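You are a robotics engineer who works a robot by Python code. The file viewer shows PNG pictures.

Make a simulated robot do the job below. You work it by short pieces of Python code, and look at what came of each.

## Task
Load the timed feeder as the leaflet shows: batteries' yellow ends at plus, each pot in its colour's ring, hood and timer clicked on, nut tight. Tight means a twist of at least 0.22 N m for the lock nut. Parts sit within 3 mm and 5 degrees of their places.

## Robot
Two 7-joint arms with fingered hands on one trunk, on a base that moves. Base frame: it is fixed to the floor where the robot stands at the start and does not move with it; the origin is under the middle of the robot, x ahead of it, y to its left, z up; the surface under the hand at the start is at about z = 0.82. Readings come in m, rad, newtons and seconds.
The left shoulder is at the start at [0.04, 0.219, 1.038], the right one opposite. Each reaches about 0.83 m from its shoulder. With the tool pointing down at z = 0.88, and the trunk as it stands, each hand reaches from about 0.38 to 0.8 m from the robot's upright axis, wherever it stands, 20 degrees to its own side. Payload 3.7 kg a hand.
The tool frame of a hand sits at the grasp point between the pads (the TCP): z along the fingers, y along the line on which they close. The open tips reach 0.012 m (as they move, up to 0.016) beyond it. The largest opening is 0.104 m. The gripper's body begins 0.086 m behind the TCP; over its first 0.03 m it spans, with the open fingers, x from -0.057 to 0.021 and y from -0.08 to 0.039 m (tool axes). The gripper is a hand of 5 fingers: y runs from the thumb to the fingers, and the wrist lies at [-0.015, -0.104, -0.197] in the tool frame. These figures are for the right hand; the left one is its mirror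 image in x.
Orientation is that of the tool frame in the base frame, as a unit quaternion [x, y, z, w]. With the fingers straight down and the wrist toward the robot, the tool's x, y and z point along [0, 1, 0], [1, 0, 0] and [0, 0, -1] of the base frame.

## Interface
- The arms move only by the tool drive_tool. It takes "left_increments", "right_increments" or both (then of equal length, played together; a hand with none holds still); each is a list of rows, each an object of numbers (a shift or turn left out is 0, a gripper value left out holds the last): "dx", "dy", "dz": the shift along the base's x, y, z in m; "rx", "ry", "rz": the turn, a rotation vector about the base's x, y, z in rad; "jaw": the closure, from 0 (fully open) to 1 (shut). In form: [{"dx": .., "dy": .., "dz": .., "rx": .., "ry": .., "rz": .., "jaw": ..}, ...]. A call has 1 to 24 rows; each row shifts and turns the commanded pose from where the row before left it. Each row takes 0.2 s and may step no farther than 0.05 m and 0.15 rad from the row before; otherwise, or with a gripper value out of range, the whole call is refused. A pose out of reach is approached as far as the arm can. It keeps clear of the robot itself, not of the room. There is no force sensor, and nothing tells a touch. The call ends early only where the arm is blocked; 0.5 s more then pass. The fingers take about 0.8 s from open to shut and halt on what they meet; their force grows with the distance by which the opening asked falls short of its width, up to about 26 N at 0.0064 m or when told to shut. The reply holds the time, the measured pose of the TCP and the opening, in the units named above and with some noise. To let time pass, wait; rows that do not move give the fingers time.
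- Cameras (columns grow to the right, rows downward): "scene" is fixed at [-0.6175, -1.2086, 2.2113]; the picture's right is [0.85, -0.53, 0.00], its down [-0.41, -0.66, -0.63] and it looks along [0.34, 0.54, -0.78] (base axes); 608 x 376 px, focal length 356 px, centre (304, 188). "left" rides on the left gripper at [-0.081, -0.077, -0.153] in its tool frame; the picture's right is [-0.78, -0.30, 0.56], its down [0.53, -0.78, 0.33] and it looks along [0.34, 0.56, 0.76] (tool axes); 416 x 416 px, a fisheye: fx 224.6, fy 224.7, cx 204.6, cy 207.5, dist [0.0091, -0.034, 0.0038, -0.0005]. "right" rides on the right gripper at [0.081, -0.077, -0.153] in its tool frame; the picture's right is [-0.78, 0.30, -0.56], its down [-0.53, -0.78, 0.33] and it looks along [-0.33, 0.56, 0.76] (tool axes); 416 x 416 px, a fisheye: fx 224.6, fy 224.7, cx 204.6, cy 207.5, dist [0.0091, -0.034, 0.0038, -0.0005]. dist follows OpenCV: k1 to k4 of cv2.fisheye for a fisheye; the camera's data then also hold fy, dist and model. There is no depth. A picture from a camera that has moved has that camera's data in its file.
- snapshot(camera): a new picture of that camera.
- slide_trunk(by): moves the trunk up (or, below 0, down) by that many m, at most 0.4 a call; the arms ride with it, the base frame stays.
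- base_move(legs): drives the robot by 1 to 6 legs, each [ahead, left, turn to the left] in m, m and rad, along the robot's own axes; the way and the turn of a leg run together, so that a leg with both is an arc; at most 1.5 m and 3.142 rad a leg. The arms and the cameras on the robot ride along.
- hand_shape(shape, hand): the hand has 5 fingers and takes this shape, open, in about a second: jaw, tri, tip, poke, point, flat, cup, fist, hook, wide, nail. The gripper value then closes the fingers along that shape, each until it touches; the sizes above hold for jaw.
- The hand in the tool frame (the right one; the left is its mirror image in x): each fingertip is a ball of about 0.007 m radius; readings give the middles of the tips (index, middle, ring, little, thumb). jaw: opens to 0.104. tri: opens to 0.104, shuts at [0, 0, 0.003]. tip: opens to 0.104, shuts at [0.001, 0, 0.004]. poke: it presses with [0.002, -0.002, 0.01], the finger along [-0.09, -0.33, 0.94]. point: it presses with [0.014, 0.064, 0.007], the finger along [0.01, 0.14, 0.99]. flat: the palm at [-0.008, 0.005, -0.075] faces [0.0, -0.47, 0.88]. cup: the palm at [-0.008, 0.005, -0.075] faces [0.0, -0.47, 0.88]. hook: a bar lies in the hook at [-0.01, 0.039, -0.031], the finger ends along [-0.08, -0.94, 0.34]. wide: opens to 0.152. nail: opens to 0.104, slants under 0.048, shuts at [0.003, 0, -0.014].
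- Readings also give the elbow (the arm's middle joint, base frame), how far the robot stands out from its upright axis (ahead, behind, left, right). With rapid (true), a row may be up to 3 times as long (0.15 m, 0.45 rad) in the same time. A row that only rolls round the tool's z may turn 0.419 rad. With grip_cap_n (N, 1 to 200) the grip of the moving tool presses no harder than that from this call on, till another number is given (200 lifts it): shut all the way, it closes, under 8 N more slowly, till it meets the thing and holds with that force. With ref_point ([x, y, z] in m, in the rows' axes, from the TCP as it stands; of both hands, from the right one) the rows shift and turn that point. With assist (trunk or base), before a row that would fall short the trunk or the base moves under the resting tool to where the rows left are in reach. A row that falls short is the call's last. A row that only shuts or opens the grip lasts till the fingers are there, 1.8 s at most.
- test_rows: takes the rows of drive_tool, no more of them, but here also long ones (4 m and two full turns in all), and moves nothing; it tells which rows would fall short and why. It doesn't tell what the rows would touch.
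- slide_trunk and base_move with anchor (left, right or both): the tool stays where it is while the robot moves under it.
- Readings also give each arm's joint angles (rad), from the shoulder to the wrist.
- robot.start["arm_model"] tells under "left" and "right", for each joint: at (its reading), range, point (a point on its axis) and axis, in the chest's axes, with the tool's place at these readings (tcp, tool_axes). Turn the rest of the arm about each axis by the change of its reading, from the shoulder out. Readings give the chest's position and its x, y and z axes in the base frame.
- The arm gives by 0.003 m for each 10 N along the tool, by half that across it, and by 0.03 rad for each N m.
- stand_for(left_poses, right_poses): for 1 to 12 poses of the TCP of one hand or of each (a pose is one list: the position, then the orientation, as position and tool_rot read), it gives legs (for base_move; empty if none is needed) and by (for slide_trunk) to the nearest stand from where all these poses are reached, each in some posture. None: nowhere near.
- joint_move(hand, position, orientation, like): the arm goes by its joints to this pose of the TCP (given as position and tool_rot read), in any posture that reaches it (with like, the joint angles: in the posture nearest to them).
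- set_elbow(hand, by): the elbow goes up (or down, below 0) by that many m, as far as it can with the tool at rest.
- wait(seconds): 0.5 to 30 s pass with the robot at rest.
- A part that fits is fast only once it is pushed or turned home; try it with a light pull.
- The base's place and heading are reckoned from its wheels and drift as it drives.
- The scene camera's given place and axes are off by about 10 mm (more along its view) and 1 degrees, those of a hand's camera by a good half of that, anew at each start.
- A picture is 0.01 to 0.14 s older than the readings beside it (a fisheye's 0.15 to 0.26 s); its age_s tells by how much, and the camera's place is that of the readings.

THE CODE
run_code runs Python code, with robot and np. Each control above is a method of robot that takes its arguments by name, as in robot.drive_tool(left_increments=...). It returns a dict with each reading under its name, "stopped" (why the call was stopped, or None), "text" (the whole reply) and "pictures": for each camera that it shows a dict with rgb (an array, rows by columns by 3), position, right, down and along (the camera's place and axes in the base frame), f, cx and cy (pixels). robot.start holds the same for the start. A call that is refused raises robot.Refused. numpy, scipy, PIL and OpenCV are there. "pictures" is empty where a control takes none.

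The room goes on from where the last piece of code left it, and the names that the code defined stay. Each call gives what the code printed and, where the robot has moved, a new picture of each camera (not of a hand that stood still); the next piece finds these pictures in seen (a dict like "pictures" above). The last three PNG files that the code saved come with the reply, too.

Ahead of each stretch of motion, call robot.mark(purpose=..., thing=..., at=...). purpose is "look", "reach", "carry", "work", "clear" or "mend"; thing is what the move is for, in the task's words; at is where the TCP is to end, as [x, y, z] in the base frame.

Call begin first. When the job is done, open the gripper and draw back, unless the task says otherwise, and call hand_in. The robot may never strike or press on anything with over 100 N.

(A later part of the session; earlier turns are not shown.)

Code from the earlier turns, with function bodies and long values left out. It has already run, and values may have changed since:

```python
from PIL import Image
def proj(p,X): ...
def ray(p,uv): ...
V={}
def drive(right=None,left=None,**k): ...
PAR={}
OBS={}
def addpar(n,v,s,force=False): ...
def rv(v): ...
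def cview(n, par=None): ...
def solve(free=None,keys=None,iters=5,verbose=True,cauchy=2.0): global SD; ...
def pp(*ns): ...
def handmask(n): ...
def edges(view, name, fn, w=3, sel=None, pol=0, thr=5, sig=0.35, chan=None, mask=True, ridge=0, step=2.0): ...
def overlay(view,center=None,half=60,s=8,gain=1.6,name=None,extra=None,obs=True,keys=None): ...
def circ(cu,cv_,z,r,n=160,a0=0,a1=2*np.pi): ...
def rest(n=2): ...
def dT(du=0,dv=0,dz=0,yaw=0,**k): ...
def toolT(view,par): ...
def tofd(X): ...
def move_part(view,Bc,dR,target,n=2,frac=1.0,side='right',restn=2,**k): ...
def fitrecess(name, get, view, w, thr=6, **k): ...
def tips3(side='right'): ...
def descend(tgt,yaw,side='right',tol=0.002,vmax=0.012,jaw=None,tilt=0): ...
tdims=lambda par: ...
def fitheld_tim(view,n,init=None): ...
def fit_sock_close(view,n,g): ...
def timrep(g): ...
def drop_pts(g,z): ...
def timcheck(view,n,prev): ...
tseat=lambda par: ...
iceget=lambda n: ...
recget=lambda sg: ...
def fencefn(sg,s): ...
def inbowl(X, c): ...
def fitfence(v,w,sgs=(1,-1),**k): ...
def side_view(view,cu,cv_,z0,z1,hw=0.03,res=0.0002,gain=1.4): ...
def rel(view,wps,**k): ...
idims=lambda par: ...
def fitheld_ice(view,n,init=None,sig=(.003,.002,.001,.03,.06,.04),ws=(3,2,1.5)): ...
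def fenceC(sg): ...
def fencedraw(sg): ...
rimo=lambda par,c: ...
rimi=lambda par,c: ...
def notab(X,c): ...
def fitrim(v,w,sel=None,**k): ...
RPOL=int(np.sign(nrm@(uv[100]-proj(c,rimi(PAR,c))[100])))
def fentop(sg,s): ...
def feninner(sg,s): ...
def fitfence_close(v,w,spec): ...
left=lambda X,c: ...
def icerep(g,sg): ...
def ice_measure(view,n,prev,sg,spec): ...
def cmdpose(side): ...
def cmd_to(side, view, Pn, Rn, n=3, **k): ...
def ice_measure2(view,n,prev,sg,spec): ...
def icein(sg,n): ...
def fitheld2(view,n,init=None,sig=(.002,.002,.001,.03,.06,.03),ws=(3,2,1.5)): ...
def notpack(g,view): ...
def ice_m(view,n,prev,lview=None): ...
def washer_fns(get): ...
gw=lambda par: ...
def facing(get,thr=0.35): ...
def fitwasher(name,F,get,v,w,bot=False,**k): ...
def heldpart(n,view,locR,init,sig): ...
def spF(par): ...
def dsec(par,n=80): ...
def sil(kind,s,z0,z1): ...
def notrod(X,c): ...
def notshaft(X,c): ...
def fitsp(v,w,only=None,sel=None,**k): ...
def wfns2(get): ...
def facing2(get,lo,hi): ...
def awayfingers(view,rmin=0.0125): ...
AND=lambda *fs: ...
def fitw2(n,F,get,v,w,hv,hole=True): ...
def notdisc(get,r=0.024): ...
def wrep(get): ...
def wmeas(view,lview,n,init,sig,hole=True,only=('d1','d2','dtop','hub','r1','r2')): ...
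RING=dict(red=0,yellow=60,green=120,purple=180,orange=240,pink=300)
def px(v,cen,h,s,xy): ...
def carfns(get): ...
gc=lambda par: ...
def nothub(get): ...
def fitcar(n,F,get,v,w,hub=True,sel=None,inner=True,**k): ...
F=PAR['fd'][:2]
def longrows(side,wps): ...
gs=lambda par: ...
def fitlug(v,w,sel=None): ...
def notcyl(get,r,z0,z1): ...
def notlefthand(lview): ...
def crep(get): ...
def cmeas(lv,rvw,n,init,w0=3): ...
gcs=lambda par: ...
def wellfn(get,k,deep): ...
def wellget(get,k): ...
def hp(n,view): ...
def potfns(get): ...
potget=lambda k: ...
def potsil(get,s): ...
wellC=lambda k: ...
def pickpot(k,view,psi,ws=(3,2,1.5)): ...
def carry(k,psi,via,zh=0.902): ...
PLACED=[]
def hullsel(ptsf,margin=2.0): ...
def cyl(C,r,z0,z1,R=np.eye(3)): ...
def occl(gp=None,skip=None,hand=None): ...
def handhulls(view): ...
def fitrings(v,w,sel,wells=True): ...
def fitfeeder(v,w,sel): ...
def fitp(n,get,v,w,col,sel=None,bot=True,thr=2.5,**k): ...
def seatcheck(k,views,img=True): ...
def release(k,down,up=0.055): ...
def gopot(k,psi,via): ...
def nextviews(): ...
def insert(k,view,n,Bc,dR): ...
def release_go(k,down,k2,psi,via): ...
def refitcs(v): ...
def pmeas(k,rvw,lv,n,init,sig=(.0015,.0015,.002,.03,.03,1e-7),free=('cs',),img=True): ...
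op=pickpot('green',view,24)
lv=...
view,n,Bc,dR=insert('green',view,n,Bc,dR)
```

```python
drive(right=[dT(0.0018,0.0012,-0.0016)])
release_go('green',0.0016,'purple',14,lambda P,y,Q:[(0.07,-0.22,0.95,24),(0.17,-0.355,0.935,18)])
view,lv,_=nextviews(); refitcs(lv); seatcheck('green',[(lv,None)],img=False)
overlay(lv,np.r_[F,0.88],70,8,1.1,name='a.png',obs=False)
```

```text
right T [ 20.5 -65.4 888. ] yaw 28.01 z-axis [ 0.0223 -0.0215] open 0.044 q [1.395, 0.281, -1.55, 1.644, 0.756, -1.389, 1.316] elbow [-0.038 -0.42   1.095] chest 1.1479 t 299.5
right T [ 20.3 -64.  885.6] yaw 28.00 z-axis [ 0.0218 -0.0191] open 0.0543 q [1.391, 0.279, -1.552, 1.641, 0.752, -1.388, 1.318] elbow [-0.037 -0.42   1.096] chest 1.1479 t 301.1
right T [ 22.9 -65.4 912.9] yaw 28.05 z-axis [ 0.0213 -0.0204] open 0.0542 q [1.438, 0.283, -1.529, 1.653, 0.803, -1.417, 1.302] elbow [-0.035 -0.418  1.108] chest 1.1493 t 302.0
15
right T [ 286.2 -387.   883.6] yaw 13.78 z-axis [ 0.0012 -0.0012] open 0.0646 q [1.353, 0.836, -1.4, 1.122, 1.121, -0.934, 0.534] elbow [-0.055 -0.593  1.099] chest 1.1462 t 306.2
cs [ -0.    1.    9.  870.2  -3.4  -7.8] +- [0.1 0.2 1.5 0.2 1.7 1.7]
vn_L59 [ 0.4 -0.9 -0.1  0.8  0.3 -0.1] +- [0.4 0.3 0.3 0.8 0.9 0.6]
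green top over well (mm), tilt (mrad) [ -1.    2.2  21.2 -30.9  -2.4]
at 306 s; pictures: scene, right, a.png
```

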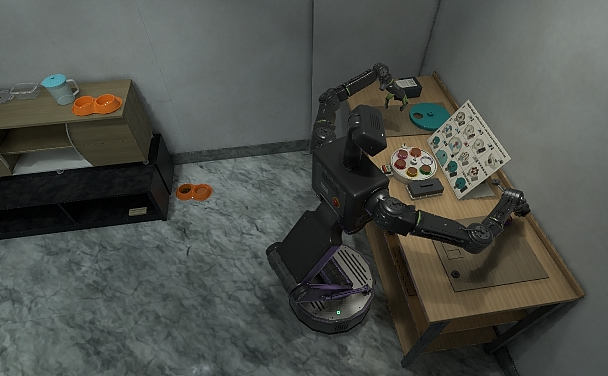

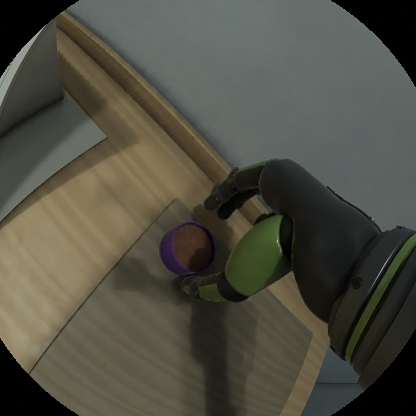

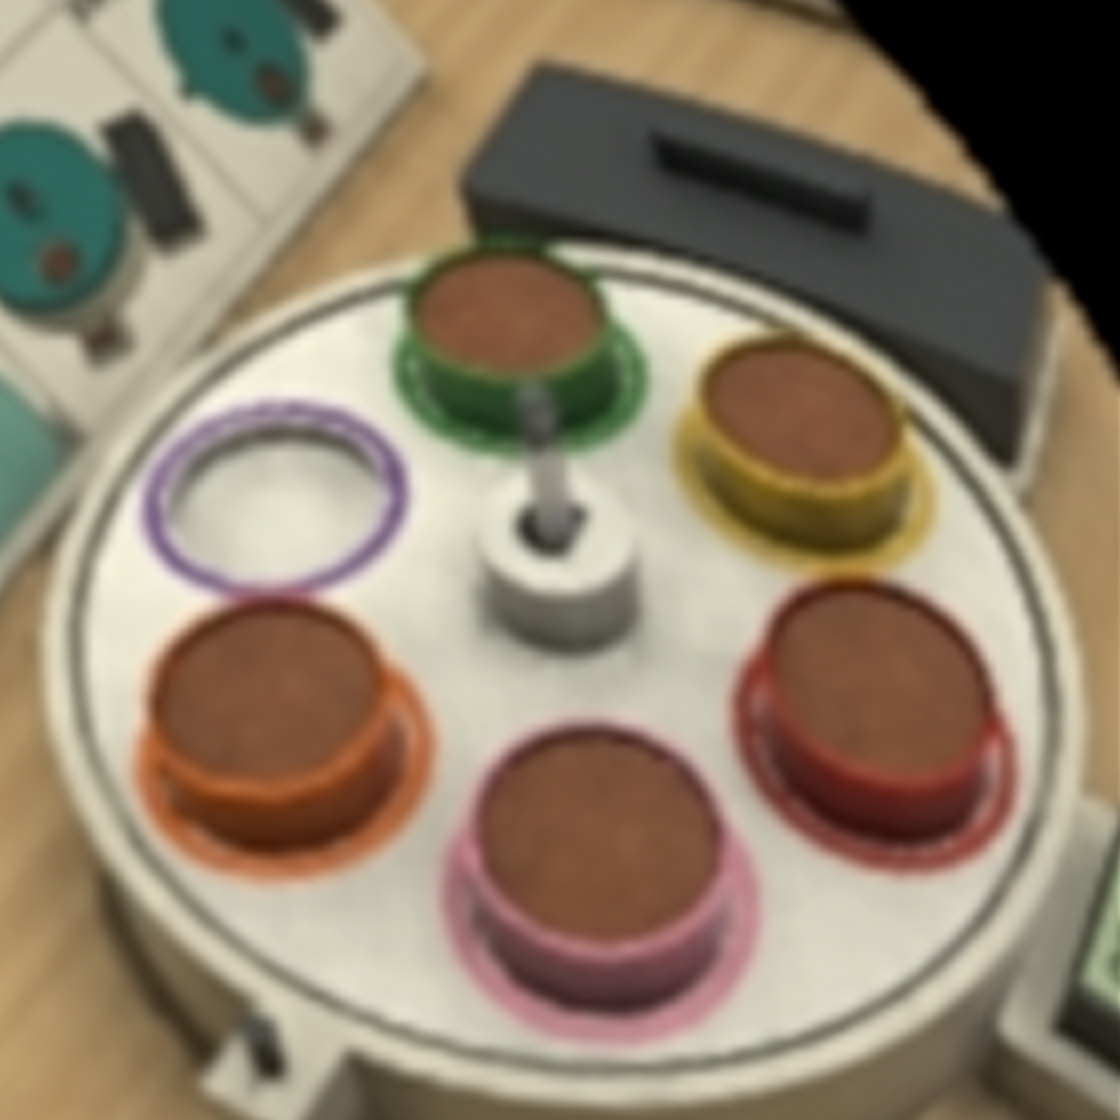

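```python
op=pickpot('purple',view,14); print(op)
if 0.040<op<0.052:
    carry('purple',16,lambda P,y,Pn:[(P[0]-0.01,P[1],0.895,y),(0.125,-0.32,0.94,15),(0.066,-0.14,0.946,16)],zh=0.899)
    view,lv,n=nextviews()
    gp,Bc,dR=pmeas('purple',view,lv,n,[-0.001,0.0005,-0.0045,-0.01,0,0])
```

```text
pot_purple [ 288.4 -387.6] +- [0.1 0.1]
right T [ 287.4 -388.   854.3] yaw 14.31 z-axis [0.0022 0.0073] open 0.0646 q [1.312, 0.822, -1.429, 1.082, 1.133, -0.852, 0.527] elbow [-0.06  -0.59   1.091] chest 1.1479 t 307.4
err [ 0.4  0.  -0.3]
right T [ 287.5 -387.8  854.6] yaw 14.32 z-axis [0.0025 0.0077] open 0.044 q [1.312, 0.822, -1.429, 1.082, 1.133, -0.852, 0.527] elbow [-0.06  -0.59   1.091] chest 1.1479 t 308.5
[[8.9, 28.7, 3.7], [-8.8, 29.3, 2.8], [0.6, -30.1, 2.5]]
0.044
18
right T [ 54.5  -4.7 899.8] yaw 15.73 z-axis [ 0.005  -0.0028] open 0.0437 q [1.426, 0.03, -1.52, 1.236, 0.784, -1.414, 1.368] elbow [-0.059 -0.341  1.101] chest 1.1469 t 313.5
[[8.9, 28.7, 3.7], [-9.3, 27.5, 3.7], [0.6, -30.1, 2.5]]
hp20 [ -0.6   0.2  -3.3 -40.8 -18.    0. ] +- [0.1 0.2 0.3 7.2 4.5 0. ]
vn_R111 [-1.1  0.1  0.3 -4.4 -0.2  2. ] +- [0.2 0.1 0.1 0.6 0.8 0.3]
cs [ 1.000e-01  1.100e+00  8.500e+00  8.702e+02 -1.400e+00 -5.400e+00] +- [0.1 0.1 0.7 0.1 1.4 1.5]
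foot - well top [1.1, -3.1, 4.7] turn needed [ 0.57  2.66 -0.  ] cmd-meas [-0.7  2.1 -1.8]
at 313 s; pictures: scene, right, a.png
```

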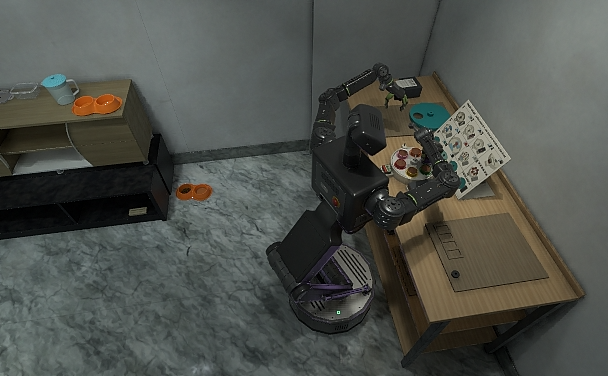

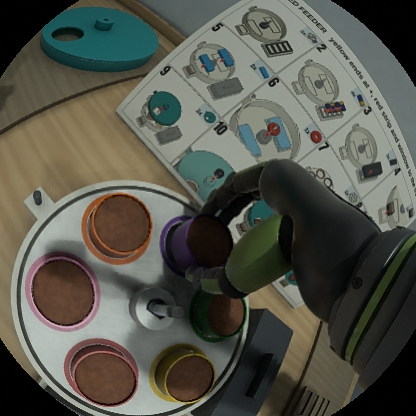

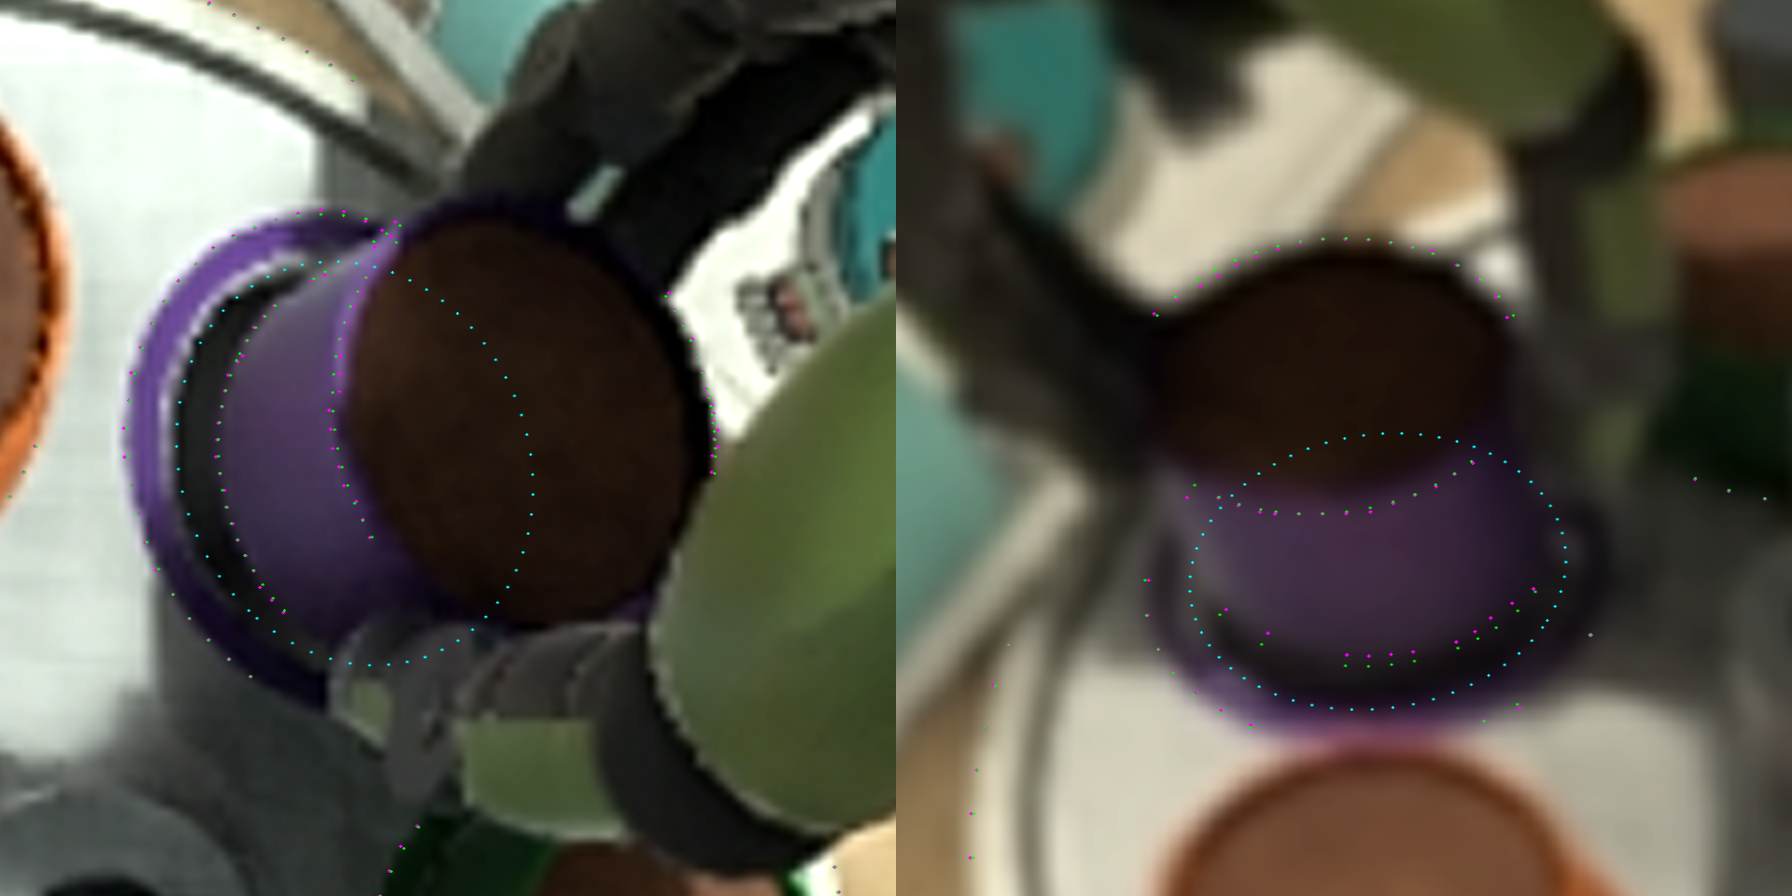

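```python
drive(right=move_part(view,Bc,dR*0.7,wellC('purple')+np.array([0.0004,-0.0007,0.004]),n=1)+rest(2))
view,lv,n2=nextviews(); gp,Bc,dR=pmeas('purple',view,lv,n2,PAR[n],sig=(.001,.001,.0007,.02,.02,1e-7)); n=n2
e=Bc-wellC('purple')
if np.hypot(*e[:2])<0.0022:
    drive(right=[dT(-0.85*e[0],-0.85*e[1],-(e[2]-0.001)*0.7),dT(0,0,-(e[2]-0.001)*0.3-0.002),dT(0,0,-0.003)]+rest(2)); print(tips3())
    view,lv,n2=nextviews(); gp,Bc,dR=pmeas('purple',view,lv,n2,PAR[n],sig=(.001,.001,.001,.03,.03,1e-7))
    P,R=toolT(view,PAR); print('foot by the earlier in-hand fit',((P+R@PAR[n][:3])[2]-PAR['pq'][2]-wellC('purple')[2])*1000)
```

```text
right T [ 5.390e+01 -3.000e-01  8.995e+02] yaw 15.70 z-axis [-0.0343  0.0013] open 0.043 q [1.424, 0.019, -1.501, 1.197, 0.815, -1.403, 1.339] elbow [-0.058 -0.338  1.102] chest 1.1469 t 314.2
hp21 [ -1.4   1.3  -2.7 -14.7 -15.6   0. ] +- [0.2 0.2 0.3 8.6 6.  0. ]
vn_R112 [-0.3  1.   0.5 -2.1  1.7  1.5] +- [0.2 0.1 0.1 0.7 0.9 0.4]
cs [  0.    1.1   8.  870.2  -1.7  -5. ] +- [0.1 0.1 0.7 0.1 1.4 1.5]
foot - well top [0.6, -0.4, 3.8] turn needed [ 0.63 -0.9   0.  ] cmd-meas [ 0.1  0.1 -1.6]
right T [ 52.6  -0.9 890.4] yaw 15.58 z-axis [-0.0328  0.0026] open 0.0413 q [1.408, 0.017, -1.508, 1.194, 0.803, -1.393, 1.344] elbow [-0.062 -0.339  1.1  ] chest 1.1469 t 315.5
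[[8.9, 28.7, 3.7], [-7.4, 28.4, 4.8], [-0.2, -30.3, 2.7]]
hp22 [ -0.9   2.   -1.7 -11.6  -6.9   0. ] +- [ 0.2  0.3  0.4 10.3  8.4  0. ]
vn_R113 [ 0.2 -0.3  0.4 -2.4  1.   0.1] +- [0.2 0.1 0.1 0.7 0.8 0.4]
cs [  0.    1.2  14.  870.2  -1.3  -4.9] +- [0.1 0.1 0.7 0.1 1.4 1.5]
foot - well top [0.8, 0.1, -5.5] turn needed [ 0.16 -1.18  0.  ] cmd-meas [ 0.9  1.  -0.5]
foot by the earlier in-hand fit -4.451464338539934
at 315 s; pictures: scene, right, a.png
```

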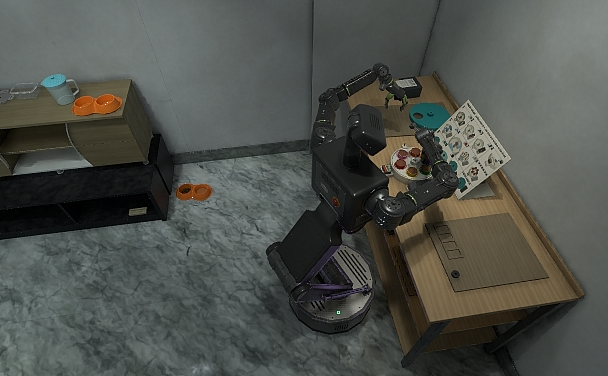

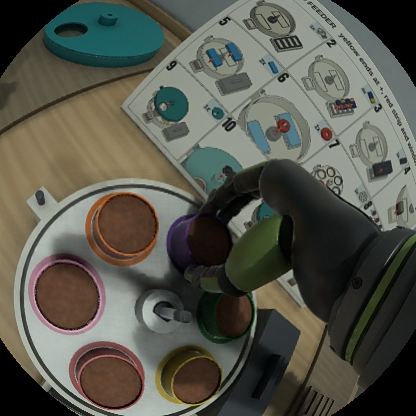

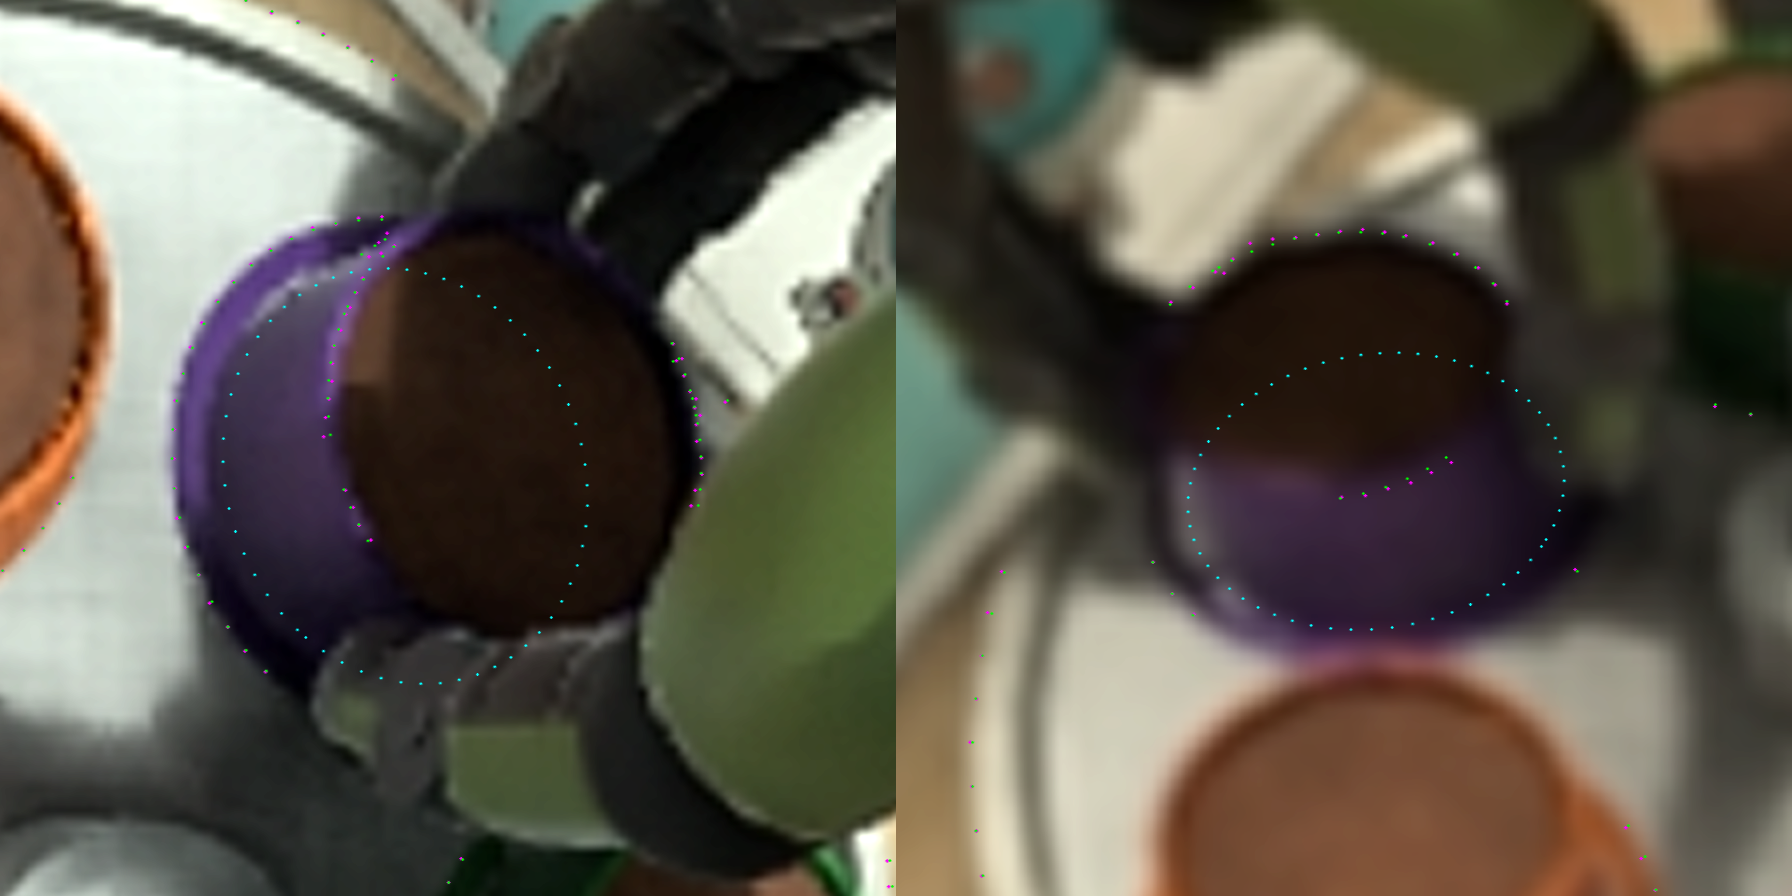

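```python
drive(right=[dT(0,-0.0018,-0.0014)])
release('purple',0.0014,0.07)
view,lv,_=nextviews(); PLACED.append('purple'); refitcs(view)
for k in RING: seatcheck(k,[(view,None),(lv,view)],img=False)
overlay(view,name='a.png',obs=False,gain=1.2)
Lc=np.array([0.247,0.38,0.86])
ims=[overlay(v,Lc,h,840//(2*h),g,obs=False) for v,h,g in [('L28',84,1.3),('R92',60,1.3),(view,70,1.3),('L0',60,1.3)]]
Image.fromarray(np.vstack([np.hstack(ims[:2]),np.hstack(ims[2:])])).save('b.png')
```

```text
right T [ 53.7  -1.3 889.8] yaw 15.57 z-axis [-0.0337  0.0023] open 0.0415 q [1.407, 0.021, -1.508, 1.197, 0.801, -1.391, 1.346] elbow [-0.062 -0.338  1.098] chest 1.1469 t 316.1
right T [ 5.160e+01 -8.000e-01  8.875e+02] yaw 15.64 z-axis [-0.0336  0.0012] open 0.0575 q [1.403, 0.023, -1.51, 1.203, 0.798, -1.393, 1.351] elbow [-0.063 -0.342  1.093] chest 1.1469 t 317.6
right T [ 53.   -2.  957.5] yaw 15.59 z-axis [-0.0327  0.0029] open 0.0646 q [1.506, 0.028, -1.44, 1.227, 0.874, -1.491, 1.302] elbow [-0.057 -0.342  1.133] chest 1.1492 t 318.9
cs [-4.000e-01  1.000e+00  2.510e+01  8.703e+02 -1.100e+00 -3.800e+00] +- [0.1 0.1 1.  0.2 1.8 1.9]
vn_R114 [-0.6  1.8  0.8 -2.4  1.  -0.8] +- [0.3 0.2 0.1 0.7 1.1 0.5]
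red top over well (mm), tilt (mrad) [  0.3   0.6  19.8 -16.6 -17.2]
yellow top over well (mm), tilt (mrad) [ -0.    0.5  19.  -29.    0.7]
green top over well (mm), tilt (mrad) [ -0.6   1.1  20.3  -4.8 -10.8]
purple top over well (mm), tilt (mrad) [ -0.5   0.   19.6 -44.3 -74.8]
orange top over well (mm), tilt (mrad) [  0.1  -0.5  19.2 -11.3 -12. ]
pink top over well (mm), tilt (mrad) [  0.3  -0.8  18.7 -16.  -15.4]
at 319 s; pictures: scene, right, a.png, b.png
```

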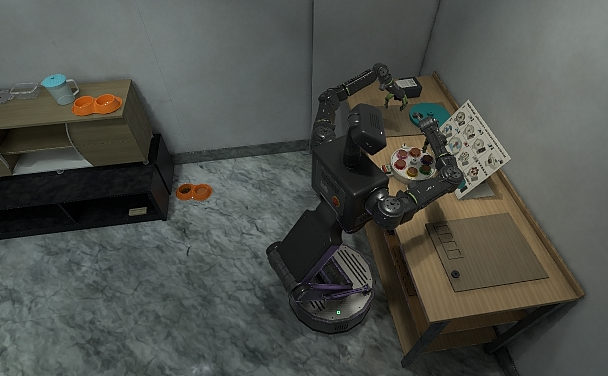

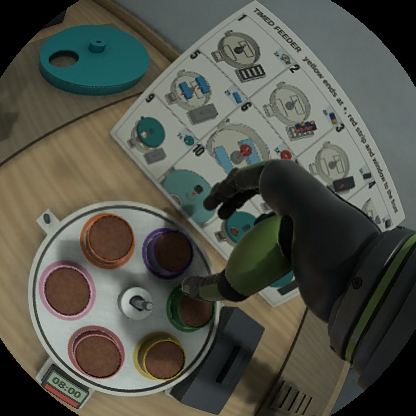

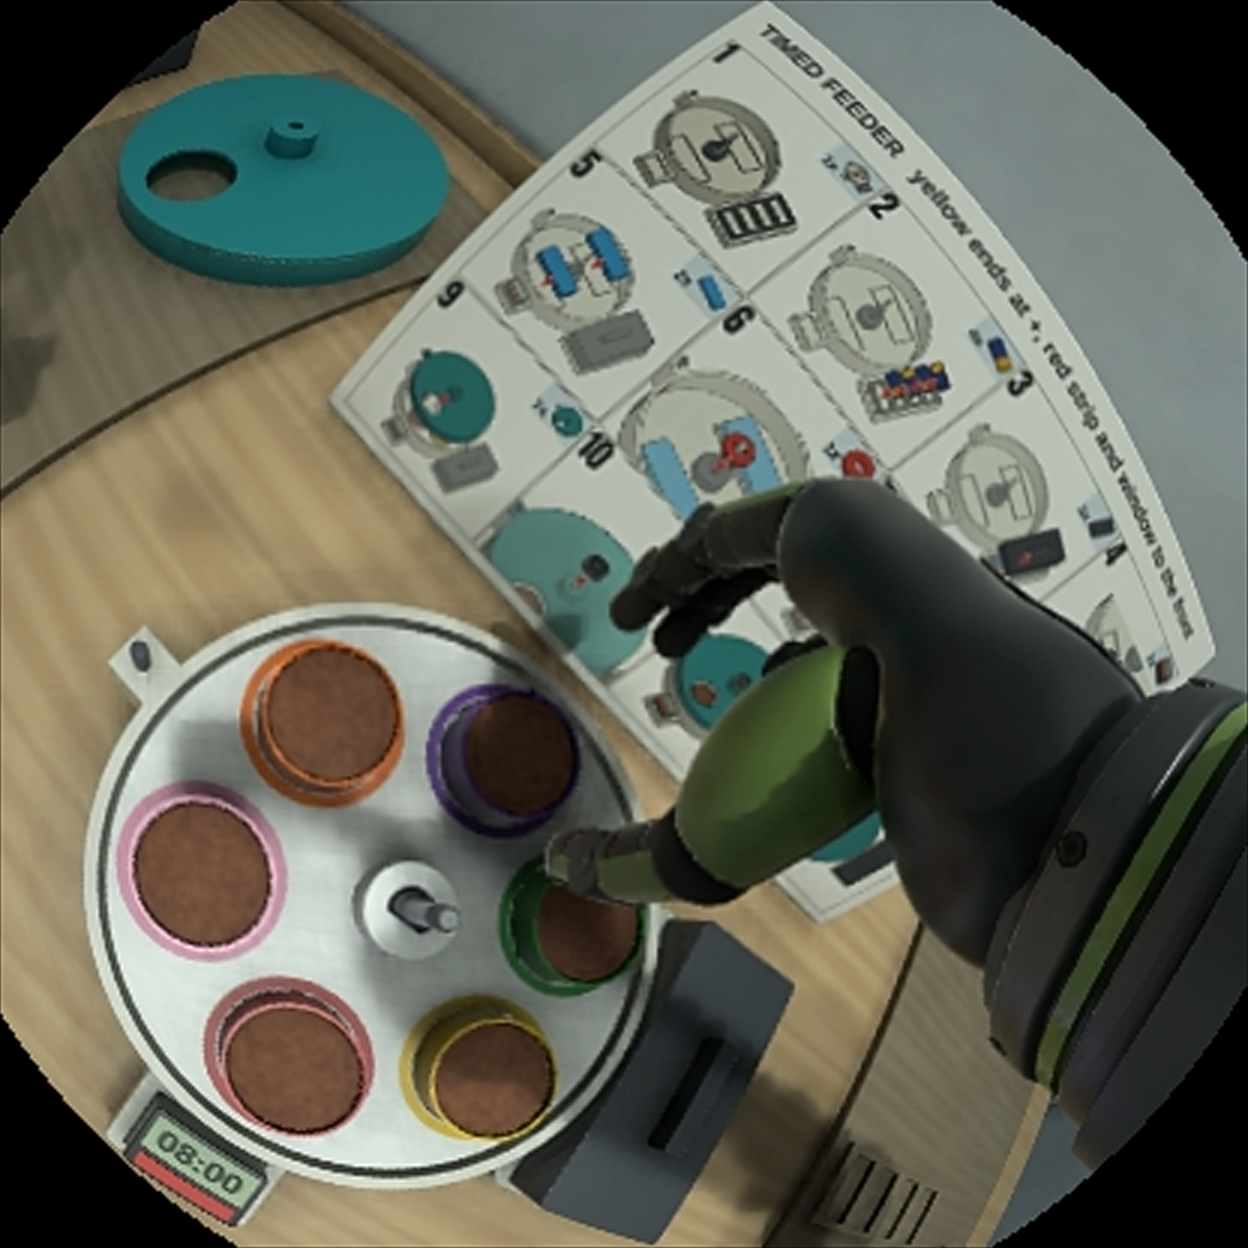

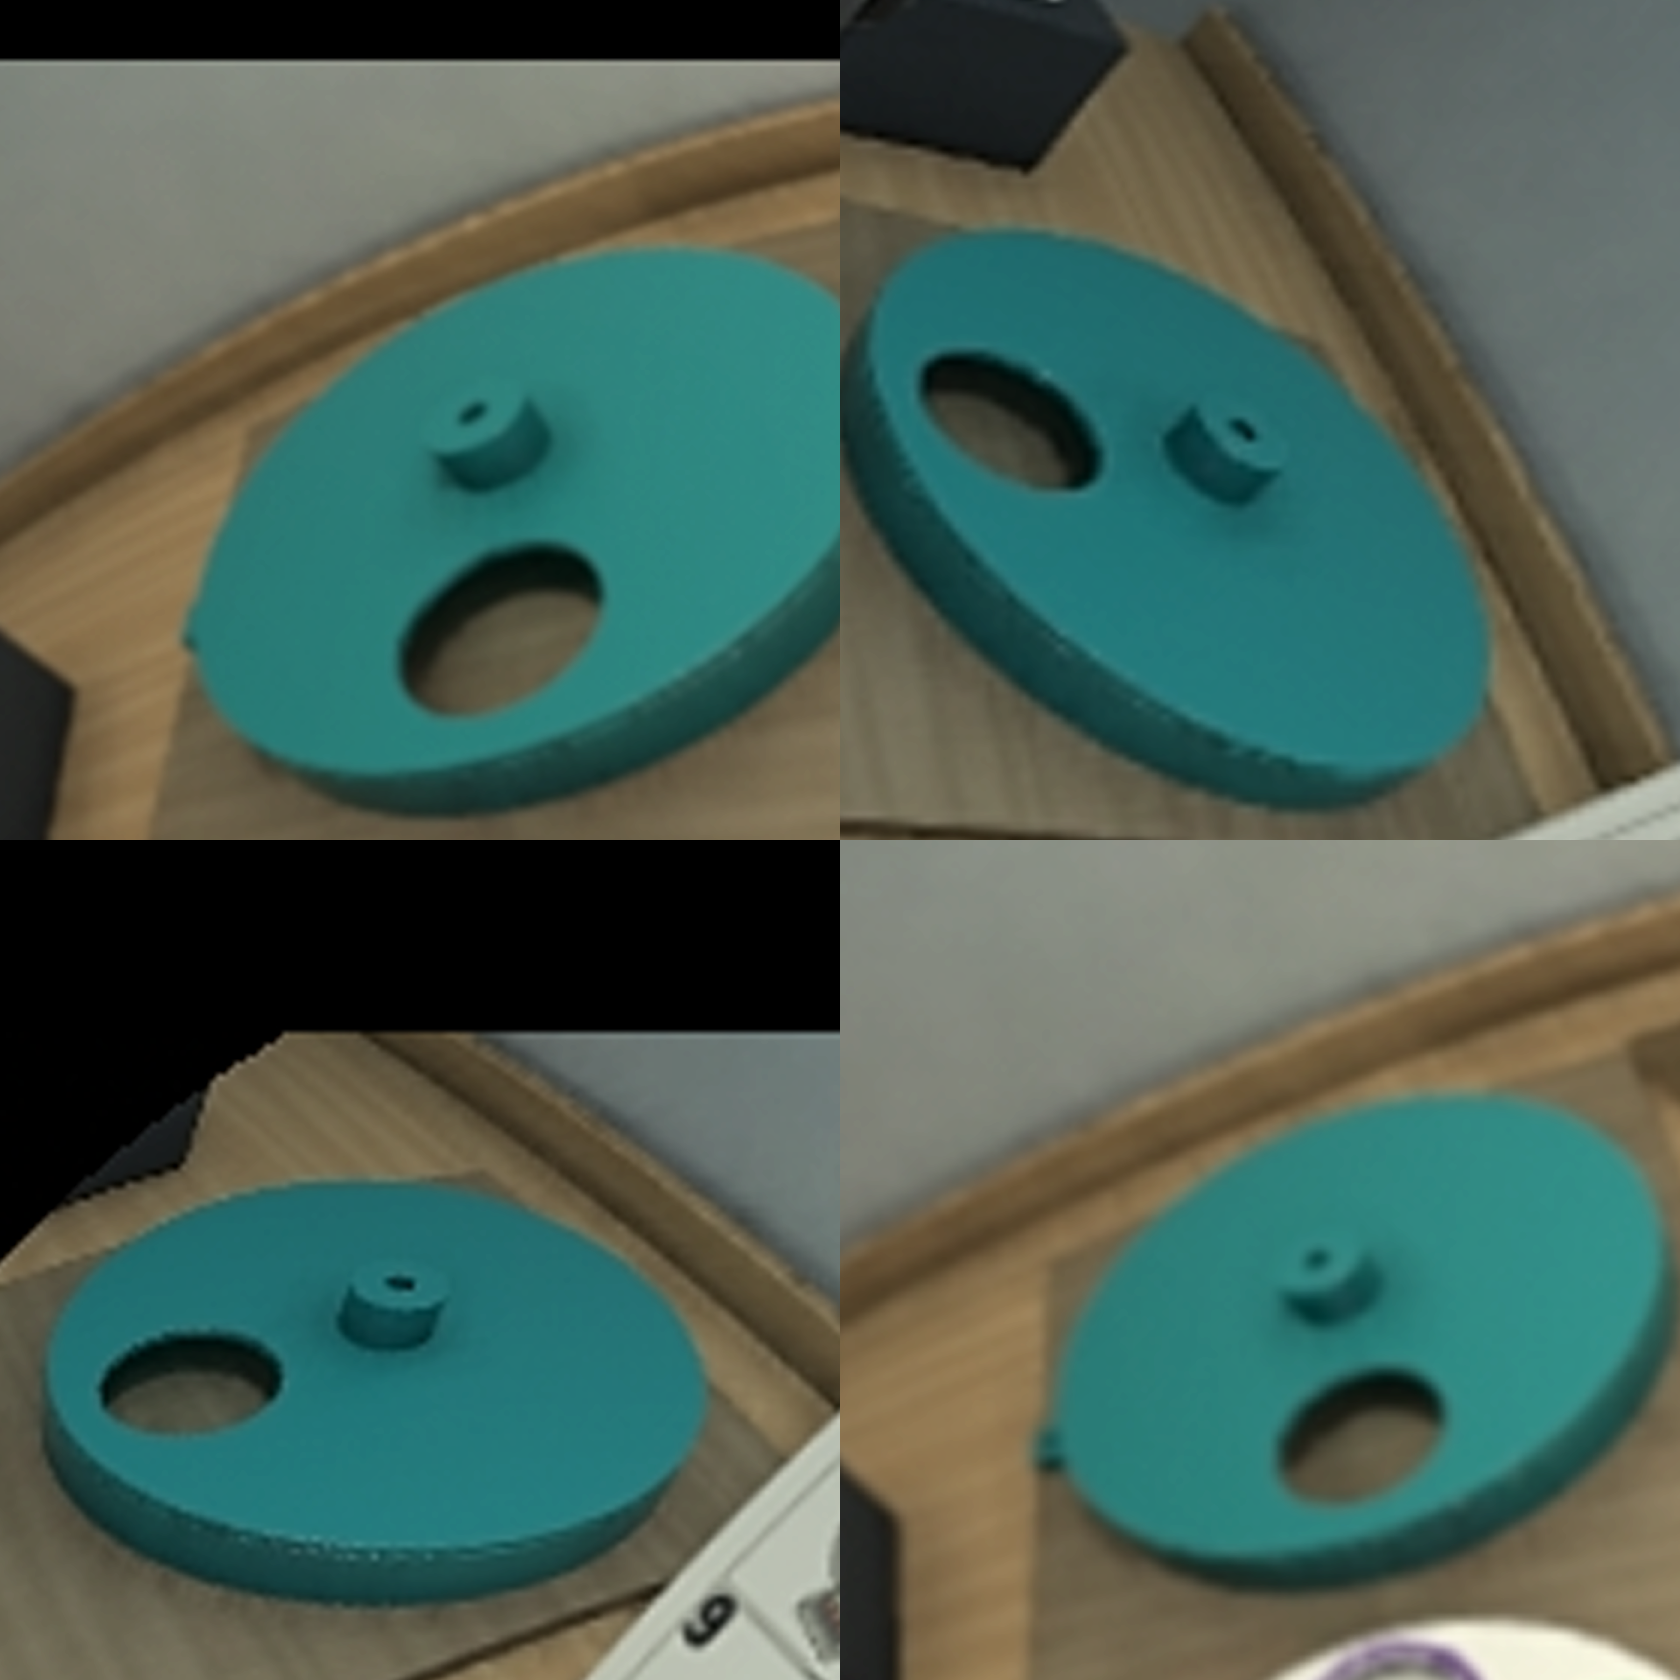

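```python
OBS.clear(); cs0=PAR['cs'].copy(); addpar('fd',PAR['fd'].copy(),[.001,.001,.02],force=True); addpar('cs',cs0,[.001,.001,.03,.0005,.005,.005],force=True)
for w in (2,1.5,1.2):
    for v,h in ((view,None),(lv,view)):
        fitfeeder(v,w,occl(hand=h)); edges(v,'rimi',rimi,w=1.2,pol=RPOL,thr=10,sel=occl(hand=h),step=3); fitsp(v,1.2,('r1','r2','rtop'))
    solve(free=lambda m:m in('cs','fd','vn_'+view,'vn_'+lv),verbose=False)
pp('fd','cs')
for k,a in RING.items():
    nom=np.array([np.cos(np.radians(a+180)),np.sin(np.radians(a+180))])*PAR['cd'][0]
    print(k,((tofd(wellC(k)+PAR['hpS'+k][:3]*[1,1,0])[:2]-nom)*1000).round(1))
# lid
OBS.clear()
addpar('lid',[0.247,0.38,np.radians(180),0.856],[.01,.01,.1,.005],force=True)
addpar('ld',[0.116,0.024,0.0716,0.029,0.018,0.017,0.0048],[.003,.004,.002,.003,.002,.004,.001],force=True) # R, height, window pitch, window r, knob r, knob h, hole r
def lidfns(get):
    def T(par,X): C,R=get(par); return C+np.asarray(X)@R.T
    return dict(top=lambda par,c:T(par,circ(0,0,0,par['ld'][0],400)),bot=lambda par,c:T(par,circ(0,0,-par['ld'][1],par['ld'][0],400)),
      win=lambda par,c:T(par,circ(par['ld'][2],0,0,par['ld'][3],140)),kt=lambda par,c:T(par,circ(0,0,par['ld'][5],par['ld'][4],100)),kb=lambda par,c:T(par,circ(0,0,0,par['ld'][4],100)),
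      hole=lambda par,c:T(par,circ(0,0,par['ld'][5],par['ld'][6],40)))
gl=lambda par:(np.array([par['lid'][0],par['lid'][1],par['lid'][3]]),rv([0,0,par['lid'][2]])); LF=lidfns(gl)
LV=[('L28',84,(472,413),(500,628)),('R92',60,(403,430),(172,420)),(view,70,(400,442),(190,543)),('L0',60,(477,419),(521,596))]
rays=[(cview(v),px(v,Lc,h,840//(2*h),a),px(v,Lc,h,840//(2*h),b)) for v,h,a,b in LV]
def triang(obs):
    A=np.zeros((3,3)); b=np.zeros(3)
    for c,uv in obs: d=ray(c,uv); d=d/np.linalg.norm(d); M=np.eye(3)-np.outer(d,d); A+=M; b+=M@c['position']
    return np.linalg.solve(A,b)
kh=triang([(c,a) for c,a,b in rays]); wc=triang([(c,b) for c,a,b in rays]); print(kh,wc,np.linalg.norm((kh-wc)[:2]))
addpar('lid',[kh[0],kh[1],np.arctan2(*(wc-kh)[1::-1]),wc[2]],[.005,.005,.05,.004],force=True); PAR['ld'][5]=kh[2]-wc[2]
TE=[-0.8,0.4,0.4]
def fitlid(n,F_,get,v,w,sel=None,knob=True,bot=True,**k):
    ex=[sel] if sel else []
    edges(v,n+'top',F_['top'],w=w,thr=4,step=3,chan=TE,pol=-RPOL,sel=AND(facing2(get,-2,0.1),*ex),**k)
    edges(v,n+'topn',F_['top'],w=min(w,2),thr=4,step=3,chan=[0,.5,.5],pol=-RPOL,sel=AND(facing2(get,0.5,2),*ex),**k)
    if bot: edges(v,n+'bot',F_['bot'],w=w,thr=3,step=3,chan=TE,pol=-RPOL,sel=AND(facing2(get,0.5,2),*ex),**k)
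    edges(v,n+'win',F_['win'],w=w,thr=4,step=2,chan=TE,pol=RPOL,sel=sel,**k)
    if knob:
        edges(v,n+'kt',F_['kt'],w=min(w,2),thr=3,step=1,chan=[0,.5,.5],pol=-RPOL,sel=AND(facing2(get,0.3,2),*ex),**k)
        edges(v,n+'kb',F_['kb'],w=min(w,2),thr=3,step=1,chan=[0,.5,.5],pol=RPOL,sel=AND(facing2(get,0.3,2),*ex),**k)
        edges(v,n+'hole',F_['hole'],w=1.2,thr=4,step=0.7,chan=[0,.5,.5],pol=RPOL,sel=sel,**k)
for w in (4,3,2,1.5):
    for v,*_ in LV+[('L29',),('R89',)]: fitlid('lid',LF,gl,v,w)
    solve(free=lambda m:m in('lid','ld'),verbose=False)
pp('lid','ld'); print(np.degrees(PAR['lid'][2]))
ims=[overlay(v,gl(PAR)[0],h,840//(2*h),g) for v,h,g in [('L28',84,1.3),('R92',60,1.3),(view,70,1.3),('L0',60,1.3)]]
Image.fromarray(np.vstack([np.hstack(ims[:2]),np.hstack(ims[2:])])).save('b.png')
```

```text
fd [-17.9  -7.   45.7] +- [0.2 0.2 1.2]
cs [-5.000e-01  9.000e-01  2.390e+01  8.704e+02 -3.000e-01 -2.800e+00] +- [0.1 0.1 1.1 0.2 2.2 2.4]
red [-0.2 -0.2]
yellow [1.  0.6]
green [0.4 3. ]
purple [-1.   2.7]
orange [-1.9  1.3]
pink [-1.7 -0.7]
[0.21915703 0.35576318 0.87167761] [0.14750263 0.3595452  0.85242674] 0.07175413615872654
lid [ 217.9  355.9 3095.7  855. ] +- [0.2 0.1 1.9 0.1]
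ld [114.6  22.2  72.3  28.6  16.   17.7   4.3] +- [0.1 0.1 0.1 0.1 0.1 0.1 0.1]
177.37121917203046
at 319 s; pictures: b.png
```

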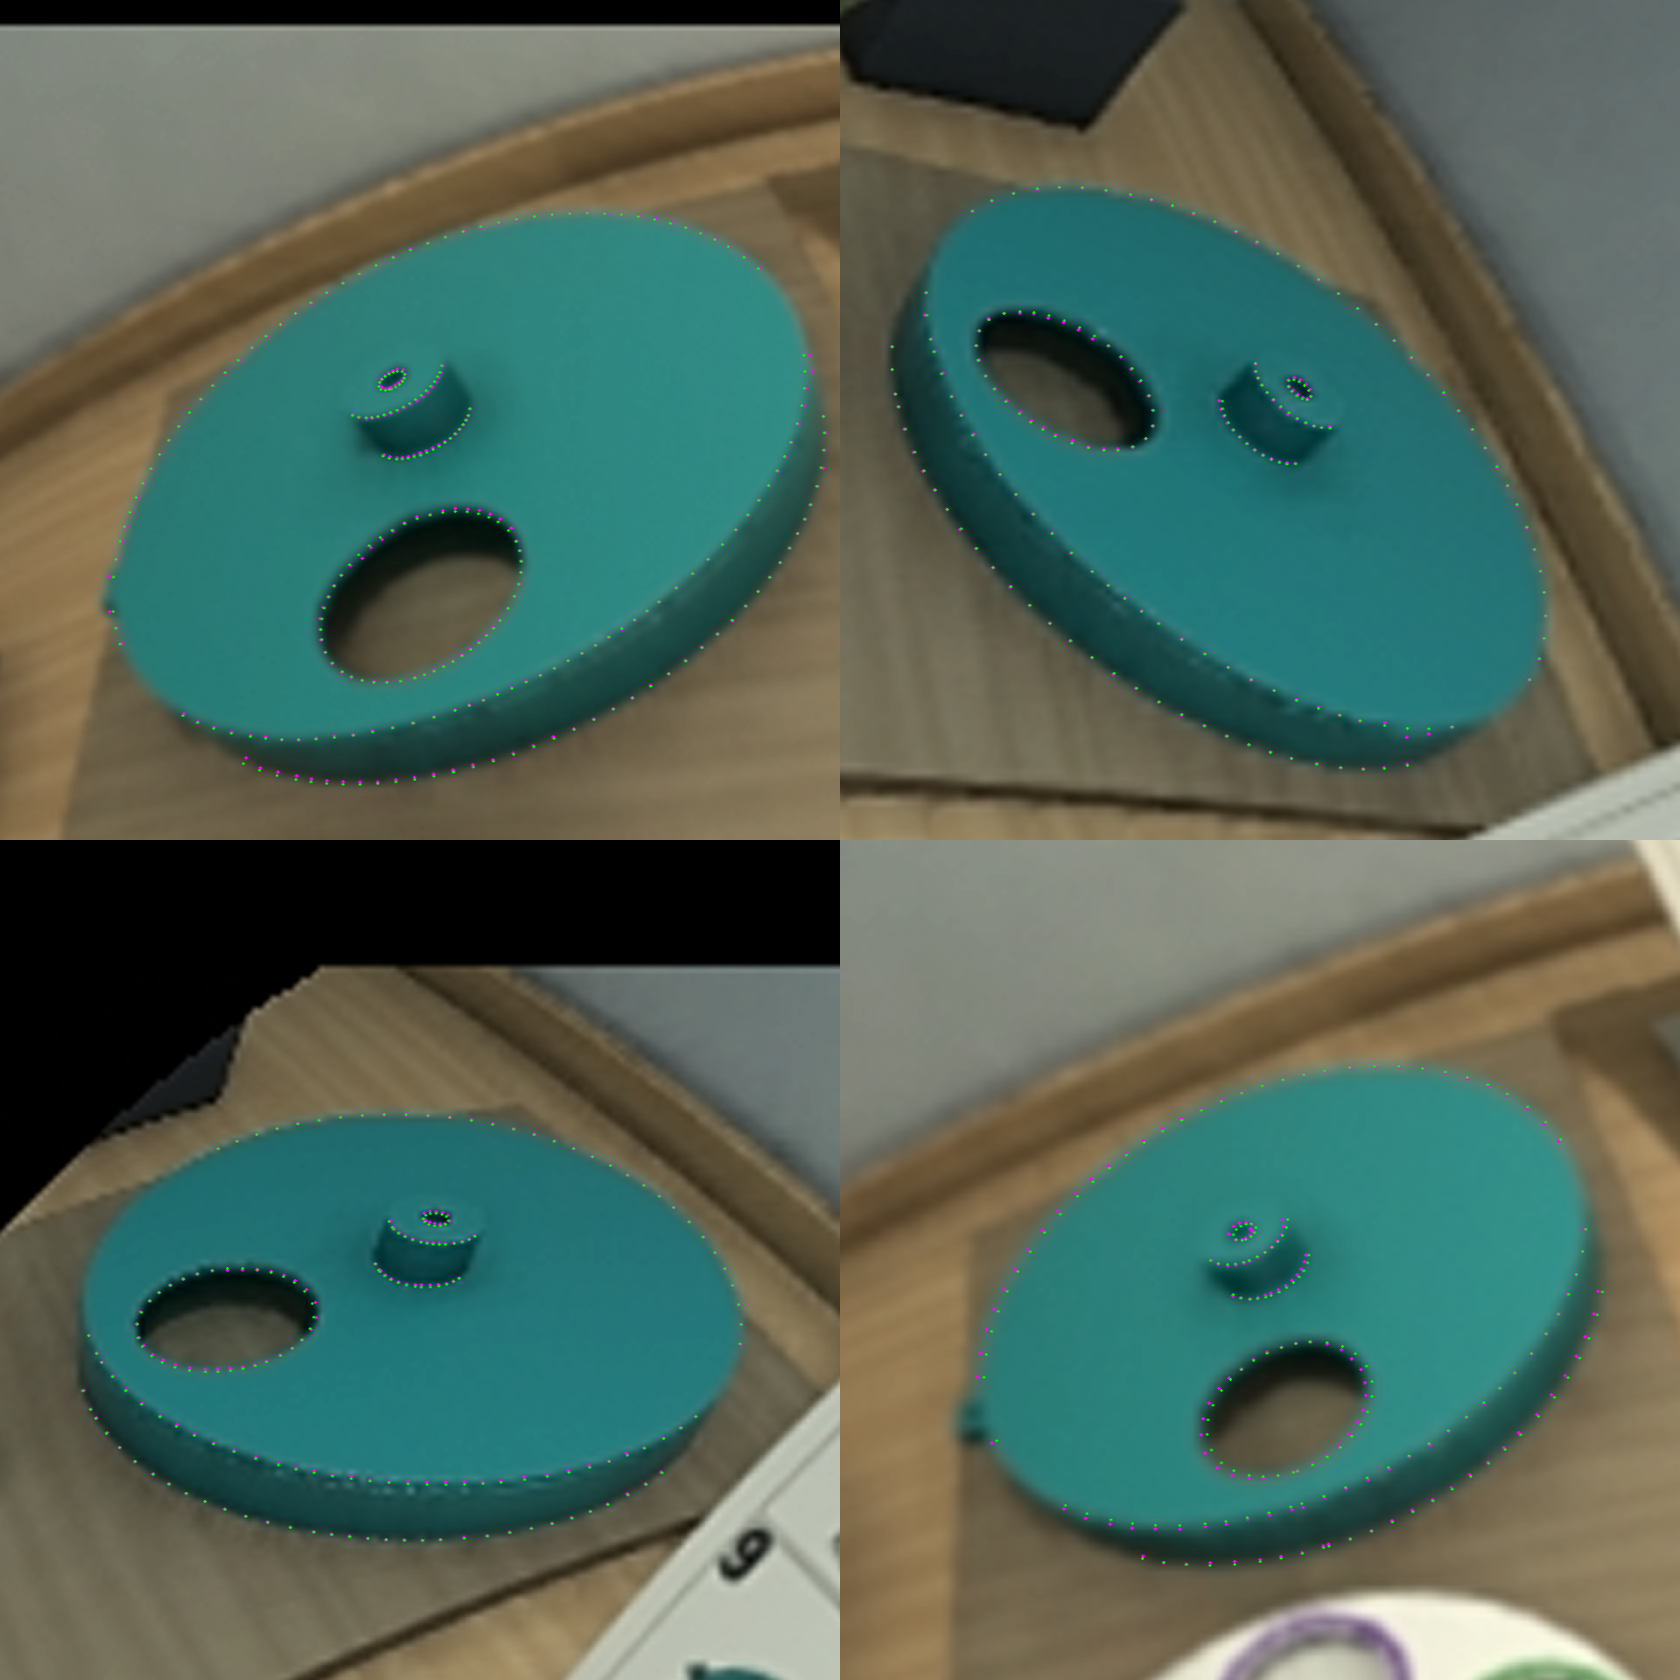

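```python
def potplaces(views):
    OBS.clear(); G={}
    for k in RING:
        n='hpT'+k; addpar(n,[0,0],[.002,.002],force=True)
        G[k]=(lambda par,k=k,n=n:(wellget(gcs,k)(par)[0]+np.r_[par[n],0.019],np.eye(3)))
    for w in (2,1.5,1.2):
        for v,hand in views:
            s=hullsel(lambda:handhulls(hand),0.0) if hand else None
            for k in RING: edges(v,'m'+k,potfns(G[k])['mid'],w=w,thr=3,ridge=1,step=1.5,sel=s)
        solve(free=lambda m:m.startswith('hpT'),verbose=False)
    for k,a in RING.items():
        nom=np.array([np.cos(np.radians(a+180)),np.sin(np.radians(a+180))])*PAR['cd'][0]; e=(tofd(G[k](PAR)[0])[:2]-nom)*1000
        print(k,'in ring',(PAR['hpT'+k]*1000).round(1),'against the base',e.round(1),np.linalg.norm(e).round(1))
potplaces([(view,None),(lv,view)])
Nc=np.array([-0.0487,-0.6064,0.84])
vs=[]
for v in V:
    if v[0]=='R':
        c=cview(v); uv=proj(c,Nc); d=np.linalg.norm(c['position']-Nc)
        if 12<uv[0]<404 and 12<uv[1]<404 and d<0.3 and handmask(v)[int(uv[1]),int(uv[0])]==0: vs.append((round(d,3),v))
vs.sort(); print(vs)
ims=[overlay(v,Nc,25,11,3.0,obs=False) for d,v in vs[:6]]
Image.fromarray(np.vstack([np.hstack(ims[:3]),np.hstack(ims[3:])])).save('a.png')
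```

```text
red in ring [0.2 0.1] against the base [-0.3 -0.7] 0.8
yellow in ring [0.1 0.4] against the base [1.2 0.5] 1.3
green in ring [-0.4  0.2] against the base [0.6 2.1] 2.1
purple in ring [-0.9  0.3] against the base [-1.4  3. ] 3.3
orange in ring [ 0.4 -0.6] against the base [-1.6  1.2] 2.0
pink in ring [ 0.4 -0.8] against the base [-1.6 -0.7] 1.8
[(np.float64(0.162), 'R53'), (np.float64(0.174), 'R4'), (np.float64(0.176), 'R42'), (np.float64(0.189), 'R52'), (np.float64(0.189), 'R54'), (np.float64(0.198), 'R5'), (np.float64(0.2), 'R3'), (np.float64(0.2), 'R3b'), (np.float64(0.202), 'R41'), (np.float64(0.218), 'R14'), (np.float64(0.236), 'R13'), (np.float64(0.248), 'R7'), (np.float64(0.264), 'R22'), (np.float64(0.268), 'R6'), (np.float64(0.273), 'R8'), (np.float64(0.29), 'R2')]
at 319 s; pictures: a.png
```

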